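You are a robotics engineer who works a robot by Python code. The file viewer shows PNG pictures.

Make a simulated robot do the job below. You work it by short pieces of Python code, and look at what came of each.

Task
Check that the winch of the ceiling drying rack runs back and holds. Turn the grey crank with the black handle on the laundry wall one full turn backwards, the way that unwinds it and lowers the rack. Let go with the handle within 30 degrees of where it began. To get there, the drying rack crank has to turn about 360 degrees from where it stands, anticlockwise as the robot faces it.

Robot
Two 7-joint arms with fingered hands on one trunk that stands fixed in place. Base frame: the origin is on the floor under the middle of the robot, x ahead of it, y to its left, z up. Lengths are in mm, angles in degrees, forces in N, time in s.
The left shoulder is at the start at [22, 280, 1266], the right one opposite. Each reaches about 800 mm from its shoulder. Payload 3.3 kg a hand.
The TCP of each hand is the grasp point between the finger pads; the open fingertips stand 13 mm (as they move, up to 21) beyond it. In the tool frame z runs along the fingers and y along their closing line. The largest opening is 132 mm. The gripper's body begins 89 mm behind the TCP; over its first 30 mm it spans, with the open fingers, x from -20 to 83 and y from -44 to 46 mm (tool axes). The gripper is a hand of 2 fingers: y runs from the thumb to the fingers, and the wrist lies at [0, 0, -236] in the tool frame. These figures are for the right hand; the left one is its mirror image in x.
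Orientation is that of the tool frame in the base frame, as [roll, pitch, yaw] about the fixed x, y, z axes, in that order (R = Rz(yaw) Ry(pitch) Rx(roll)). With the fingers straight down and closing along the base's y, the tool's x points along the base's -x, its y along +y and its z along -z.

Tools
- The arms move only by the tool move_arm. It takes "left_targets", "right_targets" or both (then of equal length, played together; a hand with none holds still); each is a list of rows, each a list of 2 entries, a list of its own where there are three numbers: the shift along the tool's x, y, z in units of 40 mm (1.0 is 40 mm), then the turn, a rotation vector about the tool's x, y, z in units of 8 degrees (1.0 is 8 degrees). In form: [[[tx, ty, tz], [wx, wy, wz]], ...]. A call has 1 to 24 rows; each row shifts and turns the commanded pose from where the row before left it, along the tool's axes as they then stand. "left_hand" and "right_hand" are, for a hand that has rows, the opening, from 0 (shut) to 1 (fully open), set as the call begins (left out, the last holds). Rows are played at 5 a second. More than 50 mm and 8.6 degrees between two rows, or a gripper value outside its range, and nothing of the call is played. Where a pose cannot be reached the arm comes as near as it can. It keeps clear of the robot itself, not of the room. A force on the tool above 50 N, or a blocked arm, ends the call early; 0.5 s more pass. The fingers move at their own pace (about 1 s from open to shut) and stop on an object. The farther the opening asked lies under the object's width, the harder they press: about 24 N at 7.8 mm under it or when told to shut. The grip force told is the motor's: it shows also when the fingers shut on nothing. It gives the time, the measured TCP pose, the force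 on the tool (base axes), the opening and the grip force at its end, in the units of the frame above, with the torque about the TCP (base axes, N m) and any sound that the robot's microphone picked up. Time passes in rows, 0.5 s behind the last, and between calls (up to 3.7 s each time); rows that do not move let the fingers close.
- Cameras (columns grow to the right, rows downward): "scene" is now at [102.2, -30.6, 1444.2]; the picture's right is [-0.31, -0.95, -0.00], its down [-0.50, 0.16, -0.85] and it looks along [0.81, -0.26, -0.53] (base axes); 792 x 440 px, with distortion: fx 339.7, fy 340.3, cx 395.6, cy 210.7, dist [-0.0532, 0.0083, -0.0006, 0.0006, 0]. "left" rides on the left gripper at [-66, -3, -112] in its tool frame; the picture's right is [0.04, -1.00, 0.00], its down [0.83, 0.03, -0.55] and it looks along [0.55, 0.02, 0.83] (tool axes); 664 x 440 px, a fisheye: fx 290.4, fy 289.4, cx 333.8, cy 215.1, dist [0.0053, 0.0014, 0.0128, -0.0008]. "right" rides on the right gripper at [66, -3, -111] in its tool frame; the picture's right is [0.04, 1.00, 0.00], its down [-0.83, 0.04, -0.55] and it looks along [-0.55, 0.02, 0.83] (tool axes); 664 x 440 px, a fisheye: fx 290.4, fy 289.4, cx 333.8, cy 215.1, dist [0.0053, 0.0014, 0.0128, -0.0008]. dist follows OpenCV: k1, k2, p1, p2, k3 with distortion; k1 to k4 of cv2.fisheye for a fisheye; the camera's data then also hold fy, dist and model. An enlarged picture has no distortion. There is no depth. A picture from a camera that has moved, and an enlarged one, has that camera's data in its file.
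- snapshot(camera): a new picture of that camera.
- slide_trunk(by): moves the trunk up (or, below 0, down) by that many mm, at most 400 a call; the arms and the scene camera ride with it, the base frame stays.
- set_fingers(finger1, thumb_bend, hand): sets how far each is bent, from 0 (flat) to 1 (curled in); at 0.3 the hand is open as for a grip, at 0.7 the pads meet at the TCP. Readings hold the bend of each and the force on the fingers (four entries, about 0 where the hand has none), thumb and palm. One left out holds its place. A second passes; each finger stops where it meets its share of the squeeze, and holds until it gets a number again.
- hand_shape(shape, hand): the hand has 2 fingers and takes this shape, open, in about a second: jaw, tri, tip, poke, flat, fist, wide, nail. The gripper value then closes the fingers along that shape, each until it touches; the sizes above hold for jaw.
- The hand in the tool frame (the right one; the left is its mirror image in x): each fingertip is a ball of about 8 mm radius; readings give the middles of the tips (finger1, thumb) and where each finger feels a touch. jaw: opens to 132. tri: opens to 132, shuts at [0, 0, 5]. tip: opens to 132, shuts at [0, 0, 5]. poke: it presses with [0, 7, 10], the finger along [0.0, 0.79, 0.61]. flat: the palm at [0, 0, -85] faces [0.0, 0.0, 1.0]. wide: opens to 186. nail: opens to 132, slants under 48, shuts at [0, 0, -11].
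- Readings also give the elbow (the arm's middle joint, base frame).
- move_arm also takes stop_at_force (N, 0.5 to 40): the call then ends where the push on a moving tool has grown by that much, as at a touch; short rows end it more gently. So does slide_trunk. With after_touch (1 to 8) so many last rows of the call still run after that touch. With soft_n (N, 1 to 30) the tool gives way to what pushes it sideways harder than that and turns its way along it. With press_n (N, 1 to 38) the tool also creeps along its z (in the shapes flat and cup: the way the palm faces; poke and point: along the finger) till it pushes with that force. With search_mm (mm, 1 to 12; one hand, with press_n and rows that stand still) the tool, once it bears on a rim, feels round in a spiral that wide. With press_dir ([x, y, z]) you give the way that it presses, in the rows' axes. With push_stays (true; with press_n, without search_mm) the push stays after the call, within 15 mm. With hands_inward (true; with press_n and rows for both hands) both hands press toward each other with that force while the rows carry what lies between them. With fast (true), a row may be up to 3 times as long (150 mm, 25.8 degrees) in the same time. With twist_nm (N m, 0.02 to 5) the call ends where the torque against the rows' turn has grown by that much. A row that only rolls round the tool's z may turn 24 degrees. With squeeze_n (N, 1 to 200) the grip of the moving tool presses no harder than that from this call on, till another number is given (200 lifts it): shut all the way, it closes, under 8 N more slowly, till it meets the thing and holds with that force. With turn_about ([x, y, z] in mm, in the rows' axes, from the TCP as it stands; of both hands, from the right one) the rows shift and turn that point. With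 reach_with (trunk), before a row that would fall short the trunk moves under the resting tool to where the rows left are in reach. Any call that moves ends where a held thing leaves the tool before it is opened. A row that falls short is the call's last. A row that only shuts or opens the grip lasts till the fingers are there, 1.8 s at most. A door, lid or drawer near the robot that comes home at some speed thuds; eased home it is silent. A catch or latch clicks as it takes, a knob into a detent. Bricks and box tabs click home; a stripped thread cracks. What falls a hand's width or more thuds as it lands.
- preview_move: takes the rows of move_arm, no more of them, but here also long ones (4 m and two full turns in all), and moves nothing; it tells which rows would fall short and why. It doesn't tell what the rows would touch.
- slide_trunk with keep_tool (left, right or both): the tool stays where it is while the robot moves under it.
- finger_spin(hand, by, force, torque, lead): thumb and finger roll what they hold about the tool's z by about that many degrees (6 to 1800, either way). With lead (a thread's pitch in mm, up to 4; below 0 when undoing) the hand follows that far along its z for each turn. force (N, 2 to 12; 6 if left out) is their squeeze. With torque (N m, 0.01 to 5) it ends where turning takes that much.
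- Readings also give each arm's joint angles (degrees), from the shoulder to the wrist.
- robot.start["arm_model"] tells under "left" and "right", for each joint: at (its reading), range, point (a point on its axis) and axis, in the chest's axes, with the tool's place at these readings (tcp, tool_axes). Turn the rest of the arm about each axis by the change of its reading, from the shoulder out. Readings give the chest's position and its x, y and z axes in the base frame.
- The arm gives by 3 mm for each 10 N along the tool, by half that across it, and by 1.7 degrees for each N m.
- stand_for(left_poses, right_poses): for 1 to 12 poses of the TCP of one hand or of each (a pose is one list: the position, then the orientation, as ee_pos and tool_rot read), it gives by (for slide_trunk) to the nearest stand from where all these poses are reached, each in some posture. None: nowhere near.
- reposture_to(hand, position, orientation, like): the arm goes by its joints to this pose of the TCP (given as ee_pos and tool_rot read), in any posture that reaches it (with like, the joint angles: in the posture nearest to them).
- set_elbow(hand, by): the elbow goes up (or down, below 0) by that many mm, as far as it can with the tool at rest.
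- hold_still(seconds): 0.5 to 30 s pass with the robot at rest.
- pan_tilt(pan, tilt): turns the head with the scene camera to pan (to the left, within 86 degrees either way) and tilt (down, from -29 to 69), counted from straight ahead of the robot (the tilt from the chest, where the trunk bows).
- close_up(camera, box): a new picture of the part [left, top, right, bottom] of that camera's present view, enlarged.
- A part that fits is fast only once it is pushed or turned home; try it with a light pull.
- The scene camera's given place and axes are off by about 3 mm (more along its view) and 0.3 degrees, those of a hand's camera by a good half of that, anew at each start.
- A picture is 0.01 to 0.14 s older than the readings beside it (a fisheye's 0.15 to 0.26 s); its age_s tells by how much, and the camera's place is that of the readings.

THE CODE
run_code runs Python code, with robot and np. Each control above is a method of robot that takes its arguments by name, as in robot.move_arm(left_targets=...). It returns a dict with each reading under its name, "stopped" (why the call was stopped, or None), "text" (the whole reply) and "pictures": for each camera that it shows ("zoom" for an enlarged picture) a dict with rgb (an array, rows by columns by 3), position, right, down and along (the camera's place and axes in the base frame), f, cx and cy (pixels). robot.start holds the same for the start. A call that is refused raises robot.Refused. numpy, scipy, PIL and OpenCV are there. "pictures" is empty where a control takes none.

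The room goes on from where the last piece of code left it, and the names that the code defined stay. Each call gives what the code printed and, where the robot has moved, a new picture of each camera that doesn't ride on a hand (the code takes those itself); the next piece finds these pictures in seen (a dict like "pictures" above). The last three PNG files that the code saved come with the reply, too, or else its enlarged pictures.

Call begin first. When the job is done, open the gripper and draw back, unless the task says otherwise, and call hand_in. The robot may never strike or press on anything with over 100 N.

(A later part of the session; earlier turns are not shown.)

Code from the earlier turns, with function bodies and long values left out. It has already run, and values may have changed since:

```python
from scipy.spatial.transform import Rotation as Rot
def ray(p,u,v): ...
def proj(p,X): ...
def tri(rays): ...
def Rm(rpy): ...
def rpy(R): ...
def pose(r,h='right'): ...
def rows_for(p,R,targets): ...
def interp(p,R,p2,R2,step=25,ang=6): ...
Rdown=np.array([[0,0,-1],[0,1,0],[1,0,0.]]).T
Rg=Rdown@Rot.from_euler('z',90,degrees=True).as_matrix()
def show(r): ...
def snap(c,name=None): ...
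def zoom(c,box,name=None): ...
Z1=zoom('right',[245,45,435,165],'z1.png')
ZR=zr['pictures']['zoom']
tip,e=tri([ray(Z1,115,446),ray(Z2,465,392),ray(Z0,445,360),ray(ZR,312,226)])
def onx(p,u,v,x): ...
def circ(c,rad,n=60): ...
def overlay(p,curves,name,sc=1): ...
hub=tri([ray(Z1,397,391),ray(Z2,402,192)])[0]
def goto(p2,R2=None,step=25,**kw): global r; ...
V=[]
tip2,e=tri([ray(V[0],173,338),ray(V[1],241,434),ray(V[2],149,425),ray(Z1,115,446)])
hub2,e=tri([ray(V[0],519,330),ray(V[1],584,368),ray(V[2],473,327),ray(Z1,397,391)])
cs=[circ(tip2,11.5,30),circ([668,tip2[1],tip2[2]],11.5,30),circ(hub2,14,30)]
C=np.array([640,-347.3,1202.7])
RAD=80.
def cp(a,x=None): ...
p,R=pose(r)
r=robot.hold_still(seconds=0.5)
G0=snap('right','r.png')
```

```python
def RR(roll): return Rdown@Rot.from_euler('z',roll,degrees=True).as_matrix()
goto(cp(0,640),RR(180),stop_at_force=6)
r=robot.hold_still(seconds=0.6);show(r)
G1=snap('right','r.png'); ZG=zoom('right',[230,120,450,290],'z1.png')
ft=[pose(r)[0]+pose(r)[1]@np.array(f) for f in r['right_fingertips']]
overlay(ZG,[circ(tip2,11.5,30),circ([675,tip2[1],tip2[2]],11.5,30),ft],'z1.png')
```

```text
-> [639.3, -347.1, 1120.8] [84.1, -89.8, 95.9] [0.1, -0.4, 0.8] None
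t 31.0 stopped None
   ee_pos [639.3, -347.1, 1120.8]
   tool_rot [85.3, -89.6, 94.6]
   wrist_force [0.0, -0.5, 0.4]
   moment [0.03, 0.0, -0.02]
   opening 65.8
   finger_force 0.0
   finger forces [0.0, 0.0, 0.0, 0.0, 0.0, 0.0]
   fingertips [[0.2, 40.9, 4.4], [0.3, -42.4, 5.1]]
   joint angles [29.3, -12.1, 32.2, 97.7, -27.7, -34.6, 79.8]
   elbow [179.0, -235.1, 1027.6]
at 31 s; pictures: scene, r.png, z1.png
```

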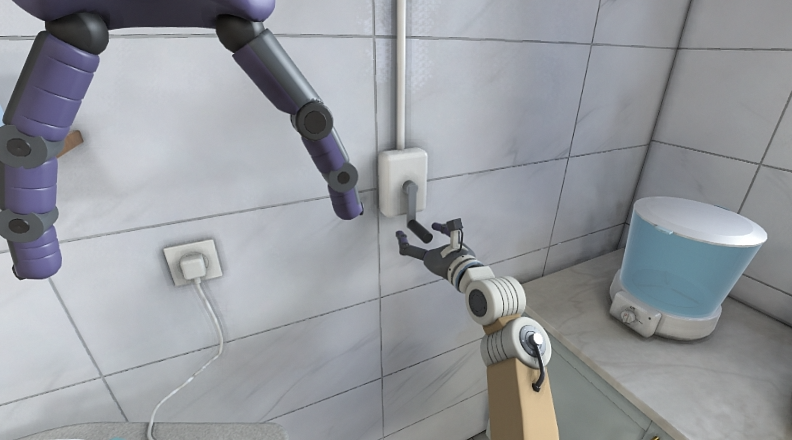

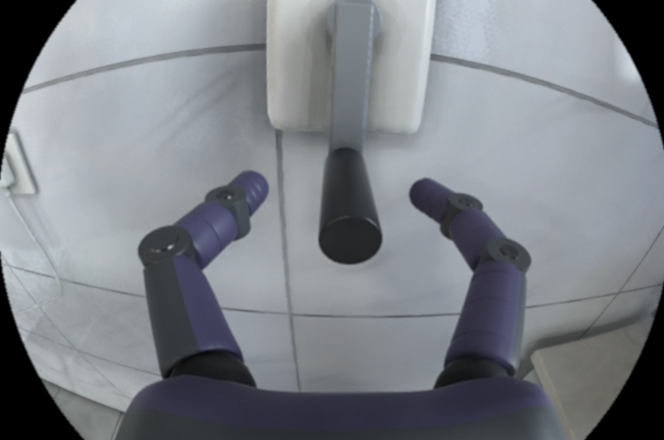

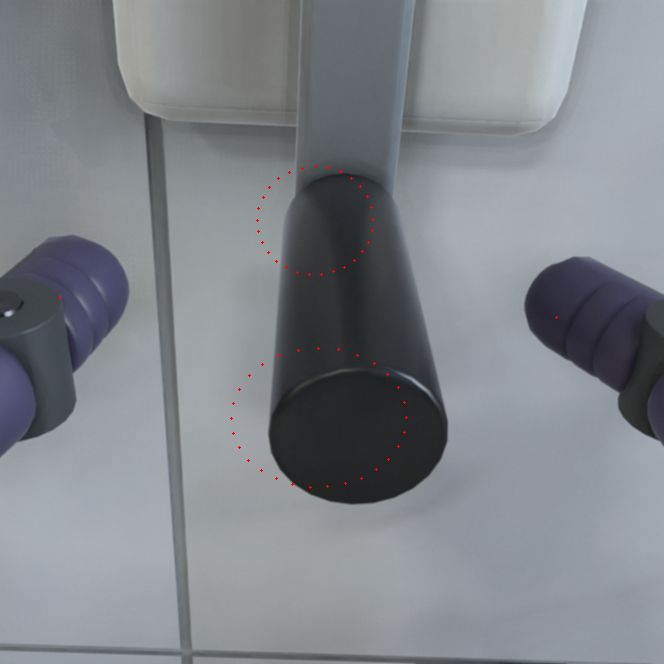

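```python
from scipy.optimize import least_squares
obs_tip=[(V[0],173,338),(V[1],241,434),(V[2],149,425),(Z1,115,446),(ZR,312,226),(ZG,358,436),(G0,336,239.5)]
obs_hub=[(V[0],519,330),(V[1],584,368),(V[2],473,327),(Z1,397,391)]
obs_f=[(ZG,ft[0],576,306),(ZG,ft[1],79,286)]
def corr(p,x):
    B=np.array([p['right'],p['down'],p['along']]).T
    B2=B@Rot.from_rotvec(np.radians(x[3:6])).as_matrix()
    q=dict(p); q['position']=p['position']+B@x[:3]; q['right'],q['down'],q['along']=B2.T
    return q
def res(x):
    out=list(x[:3]/2.5)+list(x[3:6]/0.4)
    for O,X in [(obs_tip,x[6:9]),(obs_hub,x[9:12])]:
        for p_,u,v in O:
            o,d=ray(corr(p_,x),u,v); out+=list(np.cross(X-o,d)/0.7)
    for p_,X,u,v in obs_f:
        o,d=ray(corr(p_,x),u,v); out+=list(np.cross(X-o,d)/1.)
    return np.array(out)
sol=least_squares(res,np.r_[np.zeros(6),tip2,hub2]); xc=sol.x
print(xc[:6],'tip',xc[6:9],'hub',xc[9:]); print(np.linalg.norm(sol.fun[6:].reshape(-1,3),axis=1))
```

```text
[-2.77  0.64  1.03 -0.36 -0.13 -0.06] tip [ 610.09 -349.76 1119.79] hub [ 681.37 -350.16 1199.37]
[0.2  0.53 0.45 1.37 0.34 0.5  0.24 0.36 1.12 0.16 1.05 0.35 0.56]
at 31 s; pictures: none, as the robot has not moved
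```

```python
C=np.array([643,-349.8,1199.6])
goto(cp(0),RR(180))
r=robot.hold_still(seconds=0.5);show(r)
zero=[[0,0,0],[0,0,0]]
r=robot.move_arm(right_targets=[zero]*8,right_hand=0.0);show(r)
G2=snap('right','r.png'); ZG2=zoom('right',[230,120,450,290],'z1.png')
```

```text
-> [642.0, -349.0, 1121.2] [-27.9, -89.8, -152.2] [0.2, -0.5, -0.3] None
t 32.1 stopped None
   ee_pos [641.9, -349.0, 1121.2]
   tool_rot [-30.2, -89.9, -149.7]
   wrist_force [0.1, -0.3, -0.3]
   moment [0.0, -0.01, 0.0]
   opening 65.8
   finger_force 0.2
   finger forces [0.0, 0.1, 0.0, 0.1, 0.1, 0.0]
   fingertips [[0.2, 40.9, 4.4], [0.3, -42.4, 5.1]]
   joint angles [29.8, -11.7, 32.5, 96.4, -27.7, -33.9, 80.0]
   elbow [184.6, -233.7, 1025.4]
t 35.4 stopped None
   ee_pos [644.0, -348.1, 1121.2]
   tool_rot [-22.9, -89.8, -157.1]
   wrist_force [1.9, 1.2, 2.0]
   moment [-0.03, -0.02, -0.01]
   opening 18.6
   finger_force 23.6
   finger forces [21.9, 0.0, 0.1, 0.0, 23.3, 0.0]
   fingertips [[-0.3, 17.7, 4.3], [0.4, -15.6, 3.7]]
   joint angles [30.0, -11.6, 32.5, 96.2, -27.8, -33.8, 80.1]
   elbow [185.5, -236.6, 1027.3]
at 35 s; pictures: scene, r.png, z1.png
```

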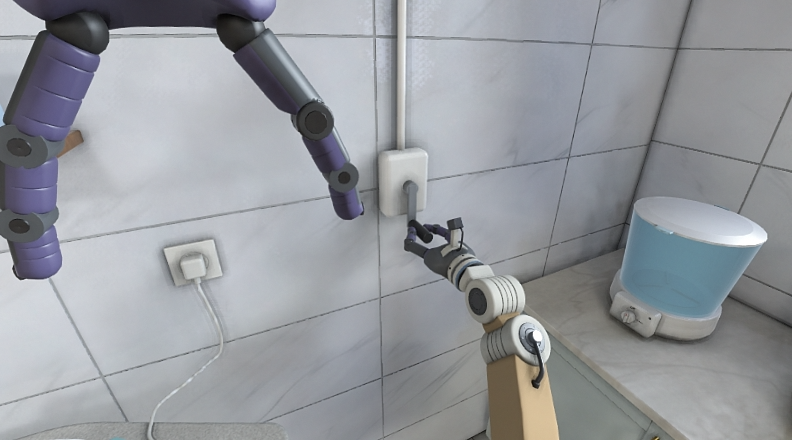

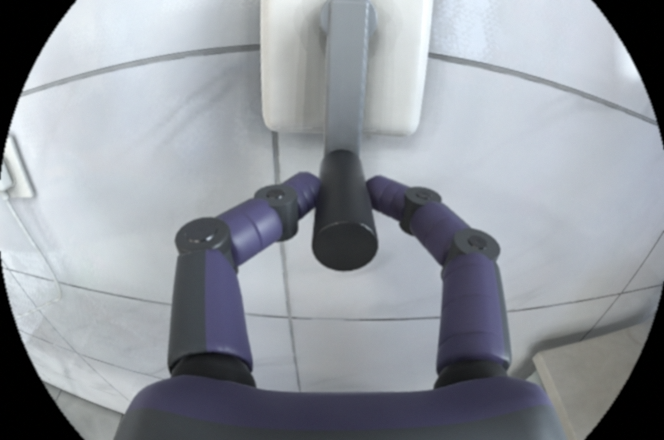

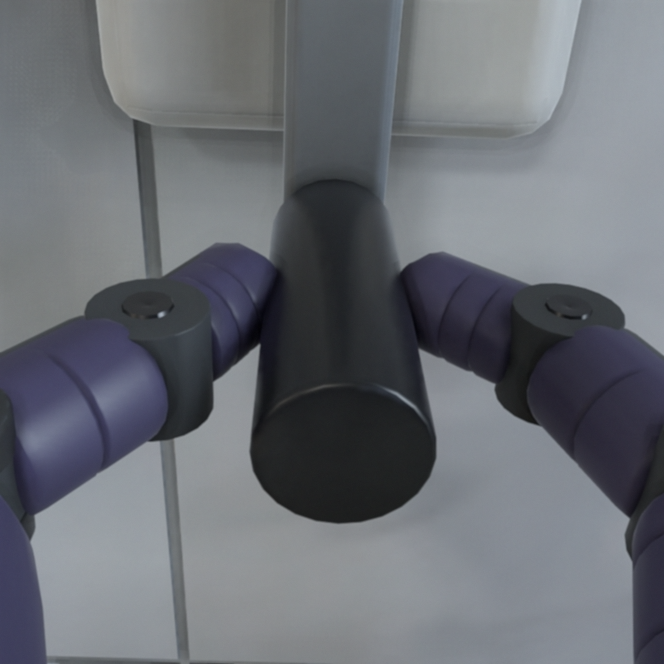

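```python
ang=0; roll=180
def report(r):
    p,R=pose(r); d=p-C
    a=np.degrees(np.arctan2(-d[1],-d[2]))%360
    er=np.array([0,d[1],d[2]]);rad=np.linalg.norm(er);er/=rad
    et=np.array([0,-np.cos(np.radians(a)),np.sin(np.radians(a))])
    F=np.array(r['right_wrist_force'])
    print(f"a={a:.1f} rad={rad:.1f} x={p[0]:.1f} Ft={F@et:.1f} Fr={F@er:.1f} Fx={F[0]:.1f} M={r['right_moment']} open={r['right_opening']} ff={r['right_finger forces']} tips={r['right_fingertips']} j={r['right_joint angles']} el={r['right_elbow']} stop={r['stopped']}")
    for l in r['text'].split('\n'):
        if any(w in l.lower() for w in ['sound','heard','click','short','allow']): print('   ',l)
def turn(da,droll,step=5,**kw):
    global r,ang,roll
    n=int(round(abs(da)/step))
    T=[(cp(ang+da*k/n),RR(roll+droll*k/n)) for k in range(1,n+1)]
    rows=rows_for(cp(ang),RR(roll),T)+[zero]*2
    r=robot.move_arm(right_targets=rows,**kw)
    if r['stopped'] is None: ang+=da; roll+=droll
    report(r)
turn(30,-30,stop_at_force=22)
print(r['text'])
snap('right','r.png'); zoom('scene',[335,130,505,300],'z2.png');
```

```text
a=28.0 rad=77.7 x=644.9 Ft=-4.0 Fr=-1.6 Fx=1.9 M=[-0.01, 0.0, 0.05] open=18.3 ff=[21.0, 0.1, 0.0, 0.1, 24.6, 0.0] tips=[[-0.4, 16.9, 5.1], [0.4, -15.6, 3.7]] j=[29.0, 0.7, 27.5, 94.5, -29.2, -31.8, 63.6] el=[181.4, -297.9, 1021.5] stop=None
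    right joints allow a turn about the tool's z of: [90.0, -300.0]
t: 37.6
left_ee_pos: [284.3, -19.3, 1375.9]
left_tool_rot: [179.9, -0.1, -179.9]
left_wrist_force: [0.6, 0.1, -0.3]
left_mean force: [-0.21, -0.17, -0.09]
left_moment: [0.01, 0.0, -0.03]
left_opening: 131.8
left_finger_force: 0.0
left_shape: jaw
left_bend: [0.3, 0.3]
left_finger forces: [0.0, 0.0, 0.0, 0.0, 0.1, 0.0]
left_fingertips: [[-0.1, 74.8, 4.6], [-0.1, -74.9, 4.9]]
left_joint angles: [167.1, -19.7, -134.4, 52.4, -13.9, 104.6, -54.7]
left_elbow: [102.8, 162.3, 1519.1]
right_ee_pos: [644.9, -386.2, 1131.0]
right_tool_rot: [89.4, -60.3, 90.6]
right_wrist_force: [1.9, 4.3, -0.5]
right_mean force: [1.66, 3.98, -0.03]
right_moment: [-0.01, 0.0, 0.05]
right_opening: 18.3
right_finger_force: 23.9
right_shape: jaw
right_bend: [0.65, 0.65]
right_finger forces: [21.0, 0.1, 0.0, 0.1, 24.6, 0.0]
right_fingertips: [[-0.4, 16.9, 5.1], [0.4, -15.6, 3.7]]
right_touch: [[-0.8, 12.7, 4.9], [-1.2, -10.9, 4.3]]
right_joint angles: [29.0, 0.7, 27.5, 94.5, -29.2, -31.8, 63.6]
right_elbow: [181.4, -297.9, 1021.5]
right joints allow a turn about the tool's z of: [90.0, -300.0]
trunk travel left (down, up): [-548.0, 213.0]
chest position: [5.3, -0.5, 1265.2]
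chest axes: [[0.9999, 0.0, -0.0143], [0.0, 1.0, 0.0009], [0.0143, -0.0009, 0.9999]]
head pan, tilt: [-24.9, 25.0]
at 38 s; pictures: scene, r.png, z2.png
```

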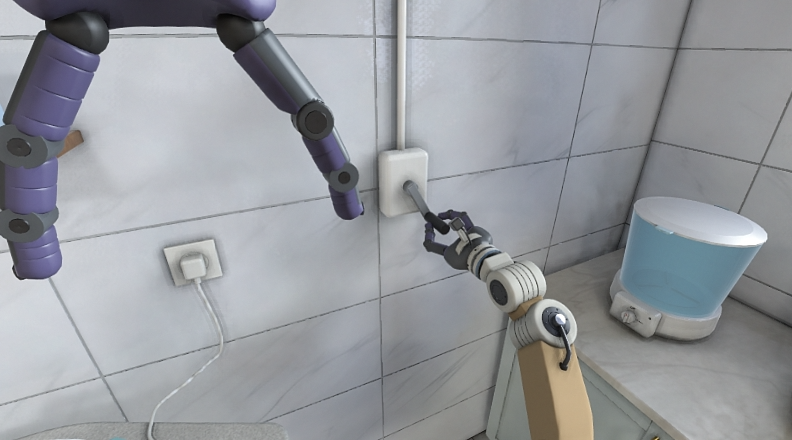

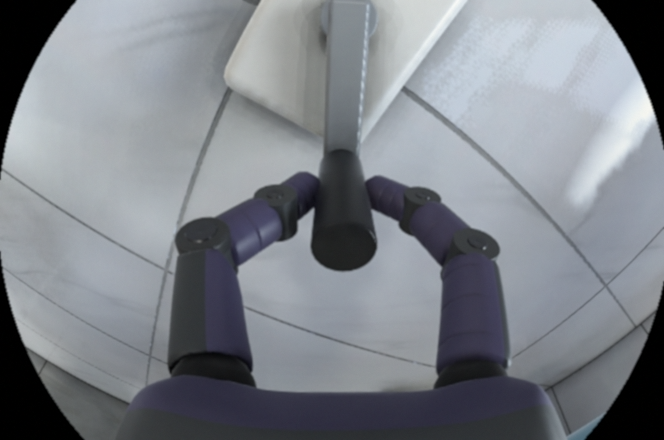

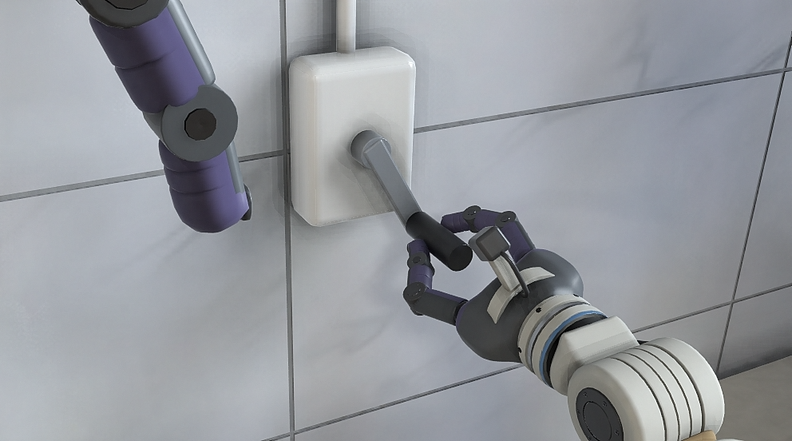

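```python
for i in range(4):
    turn(30,-30,stop_at_force=22)
    F=np.array(r['right_mean force']) if 'right_mean force' in r else np.array(r['right_wrist_force'])
    print('   mean',F,r.get('right_touch'))
    if r['stopped'] or np.linalg.norm(F)>13 or r['right_opening']<15: break
snap('right','r.png'); zoom('scene',[335,110,505,280],'z2.png');
```

```text
a=59.9 rad=78.5 x=644.6 Ft=-4.1 Fr=-4.0 Fx=0.6 M=[-0.02, 0.0, 0.02] open=18.0 ff=[21.2, 0.0, 0.0, 0.0, 25.2, 0.1] tips=[[-0.4, 16.9, 5.1], [0.4, -15.6, 3.7]] j=[29.9, 12.6, 21.4, 94.4, -29.6, -32.1, 47.0] el=[183.4, -355.1, 1033.3] stop=None
    right joints allow a turn about the tool's z of: [170.0, -270.0]
   mean [ 0.74  5.24 -2.17] [[-1.0, 12.6, 4.7], [-1.2, -11.3, 3.2]]
a=89.6 rad=79.4 x=643.8 Ft=-4.6 Fr=-4.6 Fx=2.4 M=[0.04, 0.02, 0.05] open=18.0 ff=[20.9, 0.0, 0.1, 0.0, 25.1, 0.0] tips=[[-0.4, 16.9, 5.1], [0.3, -15.9, 5.0]] j=[32.5, 23.0, 13.7, 96.2, -29.1, -34.6, 30.1] el=[185.5, -402.1, 1055.4] stop=None
    right joints allow a turn about the tool's z of: [210.0, -250.0]
   mean [ 2.42  4.75 -4.11] [[-0.8, 11.9, 5.5], [-1.5, -10.6, 4.6]]
a=118.5 rad=78.7 x=644.4 Ft=-4.8 Fr=-6.8 Fx=2.5 M=[0.06, 0.03, -0.01] open=17.9 ff=[21.1, 0.0, 0.0, 0.0, 25.2, 0.1] tips=[[-0.4, 16.9, 5.1], [0.3, -15.9, 5.0]] j=[36.9, 31.7, 4.3, 98.7, -28.1, -37.8, 12.6] el=[190.2, -432.5, 1084.9] stop=None
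    right joints allow a turn about the tool's z of: [200.0, -220.0]
   mean [ 3.01  3.38 -6.49] [[-0.6, 13.1, 5.2], [-1.2, -10.8, 4.8]]
a=148.3 rad=77.3 x=643.3 Ft=-3.3 Fr=-9.2 Fx=2.9 M=[0.03, 0.08, 0.04] open=18.1 ff=[21.4, 0.0, 0.0, 0.1, 25.3, 0.0] tips=[[-0.4, 16.9, 5.1], [-0.2, -15.8, 3.8]] j=[42.9, 37.6, -7.8, 102.1, -24.5, -43.3, -7.9] el=[201.2, -453.9, 1113.3] stop=None
    right joints allow a turn about the tool's z of: [180.0, -200.0]
   mean [ 2.74  1.88 -8.81] [[-1.4, 12.8, 5.0], [-1.3, -10.2, 4.2]]
at 47 s; pictures: scene, r.png, z2.png
```

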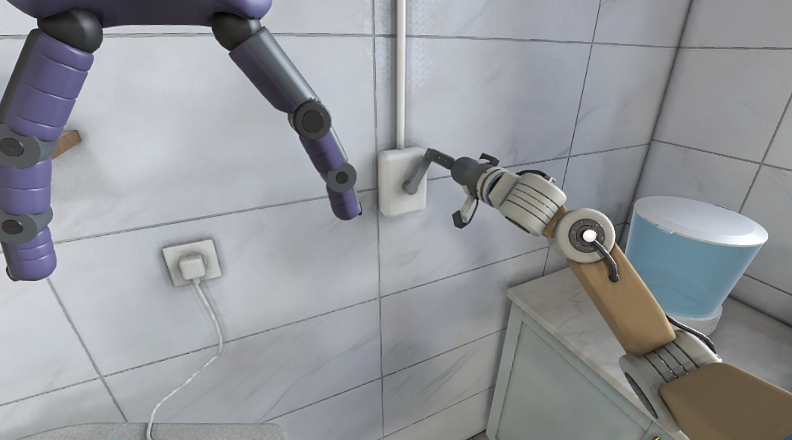

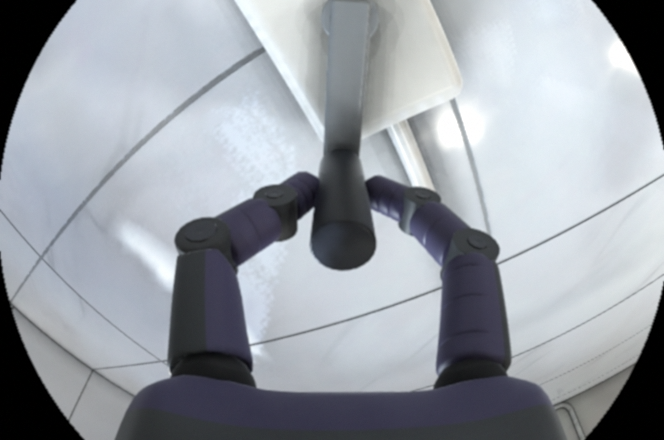

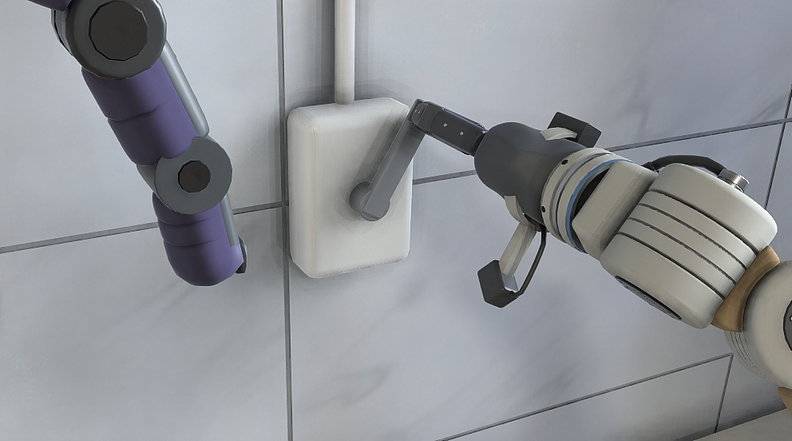

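```python
def turn2(da,droll,step=5,**kw):
    global r,ang,roll
    F=np.array(r['right_mean force'])
    er=lambda a: np.array([0,-np.sin(np.radians(a)),-np.cos(np.radians(a))])
    dr=float(np.clip(0.18*(F@er(ang)),-2,2)); dx=float(np.clip(0.2*F[0],-1,1))
    n=int(round(abs(da)/step))
    off=dr*er(ang+da/2)+np.array([dx,0,0])
    T=[(cp(ang+da*k/n)+off*min(1,k/3),RR(roll+droll*k/n)) for k in range(1,n+1)]
    rows=rows_for(cp(ang),RR(roll),T)+[zero]*2
    r=robot.move_arm(right_targets=rows,**kw)
    if r['stopped'] is None: ang+=da; roll+=droll
    report(r)
for i in range(4):
    turn2(30,-30,stop_at_force=22)
    F=np.array(r['right_mean force']) if 'right_mean force' in r else np.array(r['right_wrist_force'])
    print('   mean',F,r.get('right_touch'))
    if r['stopped'] or np.linalg.norm(F)>14 or r['right_opening']<15: break
print(ang,roll)
snap('right','r.png'); zoom('scene',[325,110,495,280],'z2.png');
```

```text
a=178.4 rad=78.3 x=644.3 Ft=-3.9 Fr=-4.5 Fx=1.0 M=[0.01, 0.02, 0.0] open=18.1 ff=[21.9, 0.1, 0.1, 0.0, 25.3, 0.0] tips=[[-0.4, 16.9, 5.1], [-0.2, -15.8, 3.8]] j=[49.4, 40.9, -22.3, 104.6, -17.7, -48.8, -32.1] el=[211.6, -464.6, 1136.6] stop=None
    right joints allow a turn about the tool's z of: [170.0, -170.0]
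   mean [ 1.13 -3.26 -4.15] [[-0.6, 13.4, 4.8], [-0.2, -10.9, 3.9]]
a=208.2 rad=79.0 x=643.2 Ft=-4.1 Fr=-4.6 Fx=-0.8 M=[0.01, 0.04, 0.0] open=18.1 ff=[22.1, 0.1, 0.0, 0.0, 25.2, 0.1] tips=[[-0.4, 16.9, 5.1], [-0.2, -15.8, 3.8]] j=[55.4, 42.9, -38.5, 106.2, -6.7, -52.8, -59.4] el=[219.4, -466.2, 1156.4] stop=None
    right joints allow a turn about the tool's z of: [170.0, -180.0]
   mean [-0.79 -4.9  -2.49] [[-0.8, 13.2, 5.1], [-1.4, -11.1, 3.4]]
a=237.8 rad=79.3 x=643.6 Ft=-1.7 Fr=-3.2 Fx=-0.4 M=[-0.02, 0.03, -0.03] open=18.1 ff=[22.3, 0.1, 0.1, 0.0, 25.1, 0.0] tips=[[-0.4, 16.9, 5.1], [-0.2, -15.8, 3.8]] j=[60.7, 44.2, -57.3, 106.0, 10.1, -54.0, -90.9] el=[226.7, -466.7, 1167.8] stop=None
    right joints allow a turn about the tool's z of: [200.0, -150.0]
   mean [-0.29 -4.12  1.16] [[-0.7, 13.2, 5.1], [-1.6, -10.8, 3.8]]
a=268.3 rad=78.9 x=644.1 Ft=-3.0 Fr=-1.4 Fx=-0.8 M=[-0.03, 0.04, -0.01] open=18.1 ff=[22.0, 0.0, 0.1, 0.0, 24.9, 0.0] tips=[[-0.4, 16.9, 5.1], [-0.2, -15.8, 3.8]] j=[64.9, 44.9, -73.6, 104.1, 23.8, -52.7, -120.9] el=[226.3, -466.5, 1177.2] stop=None
    right joints allow a turn about the tool's z of: [250.0, -110.0]
   mean [-0.48 -1.33  3.09] [[-0.8, 12.3, 5.1], [-1.0, -11.0, 3.4]]
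270 -90
at 56 s; pictures: scene, r.png, z2.png
```

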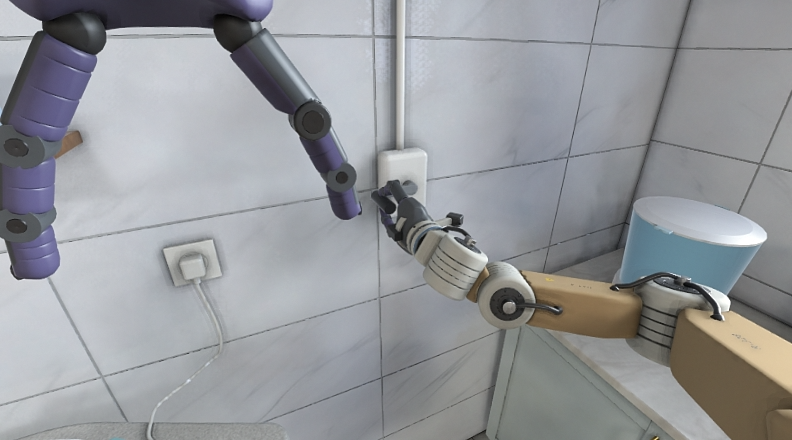

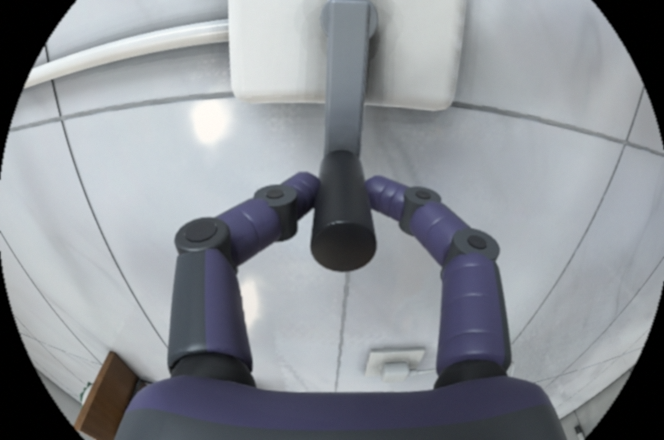

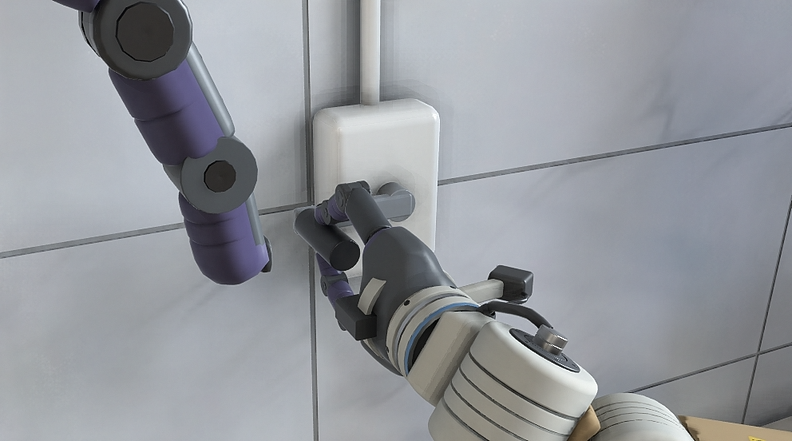

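```python
T=[(cp(ang+a),RR(roll-a)) for a in range(5,93,5)]
pv=robot.preview_move(right_targets=rows_for(cp(ang),RR(roll),T)); print(pv['text'])
if 'every row' in pv['text']:
    for da in [30,30,31]:
        turn2(da,-30,stop_at_force=22)
        F=np.array(r['right_mean force']) if 'right_mean force' in r else np.array(r['right_wrist_force'])
        print('   mean',F,r.get('right_touch'))
        if r['stopped'] or np.linalg.norm(F)>14 or r['right_opening']<15: break
    print(ang,roll)
    snap('right','r.png'); zoom('scene',[335,130,505,300],'z2.png');
```

```text
every row is in reach
right fingertips at the last pose, as now bent (base frame): [[648.0, -367.0, 1118.0], [647.0, -334.0, 1119.0]]
a=298.1 rad=77.7 x=643.0 Ft=-3.7 Fr=-2.3 Fx=-0.3 M=[0.0, -0.01, -0.01] open=18.1 ff=[22.1, 0.0, 0.0, 0.1, 25.1, 0.0] tips=[[-0.4, 16.9, 5.1], [-0.2, -15.8, 3.8]] j=[67.5, 46.1, -86.6, 100.9, 33.3, -49.0, -148.6] el=[228.1, -471.6, 1181.8] stop=None
    right joints allow a turn about the tool's z of: [320.0, -60.0]
   mean [-0.56 -0.99  4.39] [[-1.1, 13.2, 5.0], [-0.8, -11.1, 3.6]]
a=328.6 rad=76.7 x=643.1 Ft=-2.4 Fr=-3.0 Fx=0.2 M=[-0.02, 0.01, 0.03] open=18.1 ff=[21.8, 0.0, 0.0, 0.0, 25.0, 0.0] tips=[[-0.4, 16.9, 5.1], [-0.2, -15.8, 3.8]] j=[71.9, 49.1, -99.3, 97.6, 38.2, -44.2, -171.8] el=[221.1, -481.6, 1192.9] stop=None
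    right joints allow a turn about the tool's z of: [360.0, -30.0]
   mean [0.26 0.94 3.93] [[-0.4, 12.6, 5.3], [-0.3, -11.5, 4.2]]
a=359.3 rad=76.7 x=644.5 Ft=-4.6 Fr=-4.2 Fx=-5.9 M=[-0.08, 0.0, 0.0] open=18.5 ff=[22.6, 0.0, 0.0, 0.0, 26.5, 0.1] tips=[[-0.4, 16.9, 5.1], [-0.2, -15.8, 3.8]] j=[99.2, 44.0, -145.2, 93.3, 45.5, -47.7, -174.2] el=[241.5, -469.4, 1276.9] stop=None
    right joints allow a turn about the tool's z of: [360.0, 0.0]
   mean [-4.34  4.5   3.62] [[-1.5, 12.7, 5.6], [-0.4, -11.2, 4.3]]
361 -180
at 63 s; pictures: scene, r.png, z2.png
```

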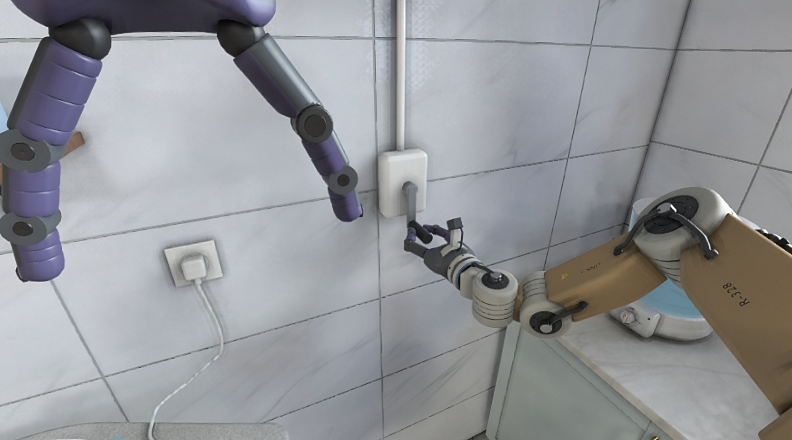

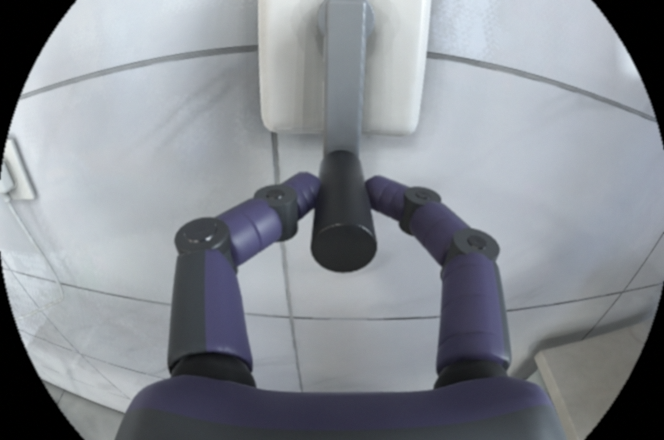

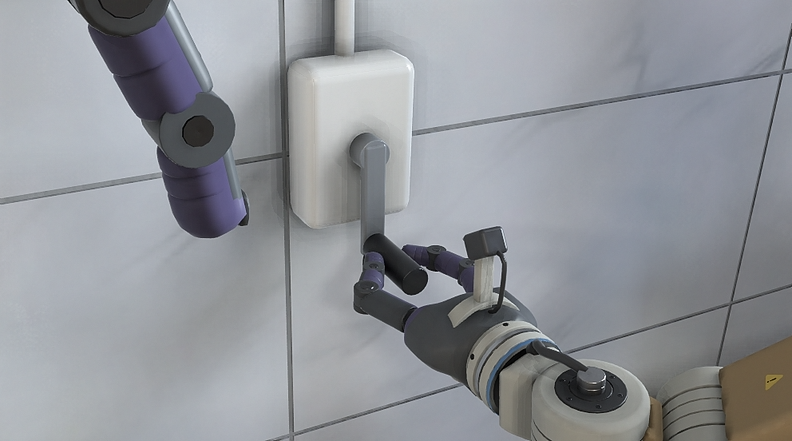

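```python
r=robot.move_arm(right_targets=[zero]*5,right_hand=0.6); report(r)
p,R=pose(r)
T=interp(p,R,p+np.array([-60,0,0]),R@Rot.from_euler('z',25,degrees=True).as_matrix(),step=10,ang=6)
T+=interp(*T[-1],np.array([520,-370,1130.]),R@Rot.from_euler('z',70,degrees=True).as_matrix(),step=15,ang=6)
rows=rows_for(p,R,T)
pv=robot.preview_move(right_targets=rows);print(pv['text'])
if 'every row' in pv['text'] and r['right_opening']>60:
    r=robot.move_arm(right_targets=rows,stop_at_force=10); show(r)
    r=robot.move_arm(right_targets=[zero]*3,right_hand=1.0)
    A=zoom('scene',[355,140,465,250],'a.png')
    r=robot.hold_still(seconds=6); print(r['text'])
    B=zoom('scene',[355,140,465,250],'b.png')
    overlay(B,[circ(tip,11.5,30),circ(hub,14,30)],'b.png')
    snap('right','r.png')
```

```text
a=359.0 rad=76.8 x=643.7 Ft=0.2 Fr=-0.0 Fx=-0.3 M=[0.0, 0.03, 0.02] open=77.5 ff=[0.0, 0.1, 0.0, 0.0, 0.0, 0.0] tips=[[-0.3, 47.7, 5.1], [-0.1, -48.4, 5.0]] j=[99.9, 43.9, -146.0, 94.2, 45.9, -48.3, -174.4] el=[245.4, -470.8, 1277.5] stop=None
    right joints allow a turn about the tool's z of: [360.0, 0.0]
every row is in reach
right fingertips at the last pose, as now bent (base frame): [[525.0, -389.0, 1082.0], [524.0, -357.0, 1171.0]]
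t 71.5 stopped None
   ee_pos [520.0, -374.0, 1125.9]
   tool_rot [-90.0, -19.7, -90.2]
   wrist_force [0.4, 0.0, -0.4]
   moment [0.0, -0.01, -0.01]
   opening 77.5
   finger_force 0.1
   finger forces [0.0, 0.0, 0.0, 0.0, 0.1, 0.1]
   fingertips [[-0.3, 47.7, 5.1], [-0.1, -48.4, 5.0]]
   joint angles [75.7, 68.3, -121.9, 123.3, 65.2, -40.0, -148.1]
   elbow [144.0, -543.2, 1219.4]
t: 78.9
left_ee_pos: [283.8, -20.0, 1377.3]
left_tool_rot: [179.9, -0.1, -179.9]
left_wrist_force: [-1.2, -0.6, 0.2]
left_mean force: [-0.11, -0.04, -0.02]
left_moment: [0.02, 0.01, 0.0]
left_opening: 131.8
left_finger_force: 0.0
left_shape: jaw
left_bend: [0.3, 0.3]
left_finger forces: [0.0, 0.0, 0.1, 0.0, 0.0, 0.0]
left_fingertips: [[-0.1, 74.8, 4.6], [-0.1, -74.9, 4.9]]
left_joint angles: [167.1, -19.2, -134.3, 53.6, -13.7, 103.8, -54.6]
left_elbow: [103.4, 164.8, 1522.8]
right_ee_pos: [519.6, -373.9, 1126.2]
right_tool_rot: [-89.7, -19.8, -90.3]
right_wrist_force: [0.4, -0.7, 0.5]
right_mean force: [-0.09, 0.05, -0.02]
right_moment: [-0.03, -0.01, 0.02]
right_opening: 131.3
right_finger_force: 0.0
right_shape: jaw
right_bend: [0.3, 0.3]
right_finger forces: [0.0, 0.1, 0.1, 0.0, 0.0, 0.0]
right_fingertips: [[0.7, 74.0, 4.5], [0.2, -75.0, 4.6]]
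right_joint angles: [75.7, 68.4, -121.9, 123.5, 65.4, -40.0, -148.4]
right_elbow: [144.0, -543.2, 1219.4]
trunk travel left (down, up): [-549.0, 212.0]
chest position: [5.8, -2.4, 1268.1]
chest axes: [[0.9999, 0.0, -0.0132], [0.0, 1.0, 0.0023], [0.0132, -0.0023, 0.9999]]
head pan, tilt: [-24.9, 25.0]
at 79 s; pictures: scene, a.png, b.png, r.png
```

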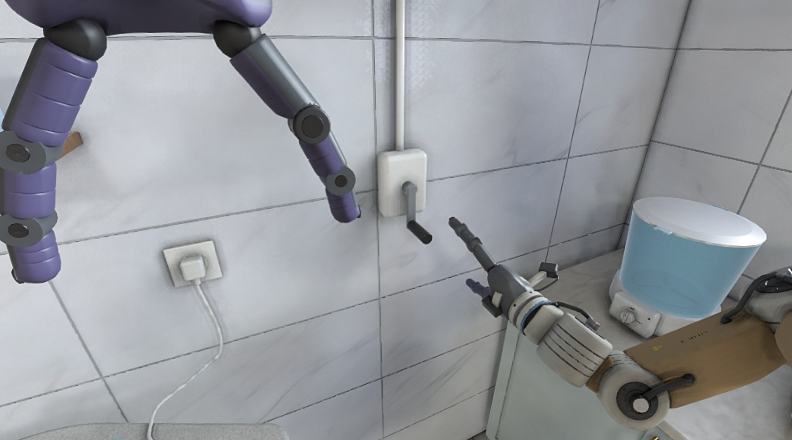

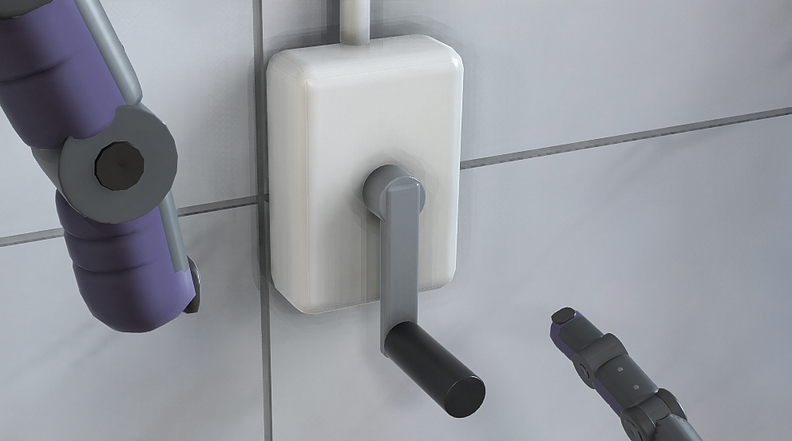

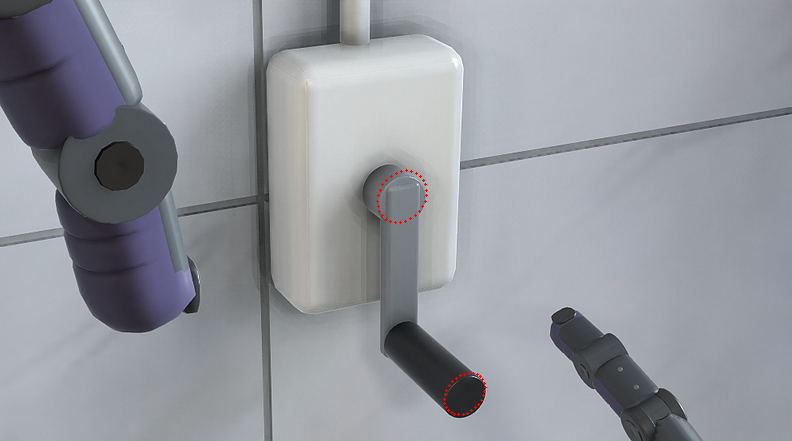

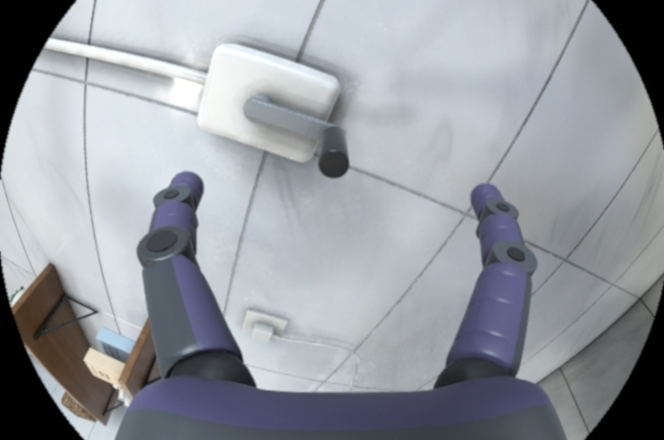

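Request:
hand_in()

```text
Handed in.
```

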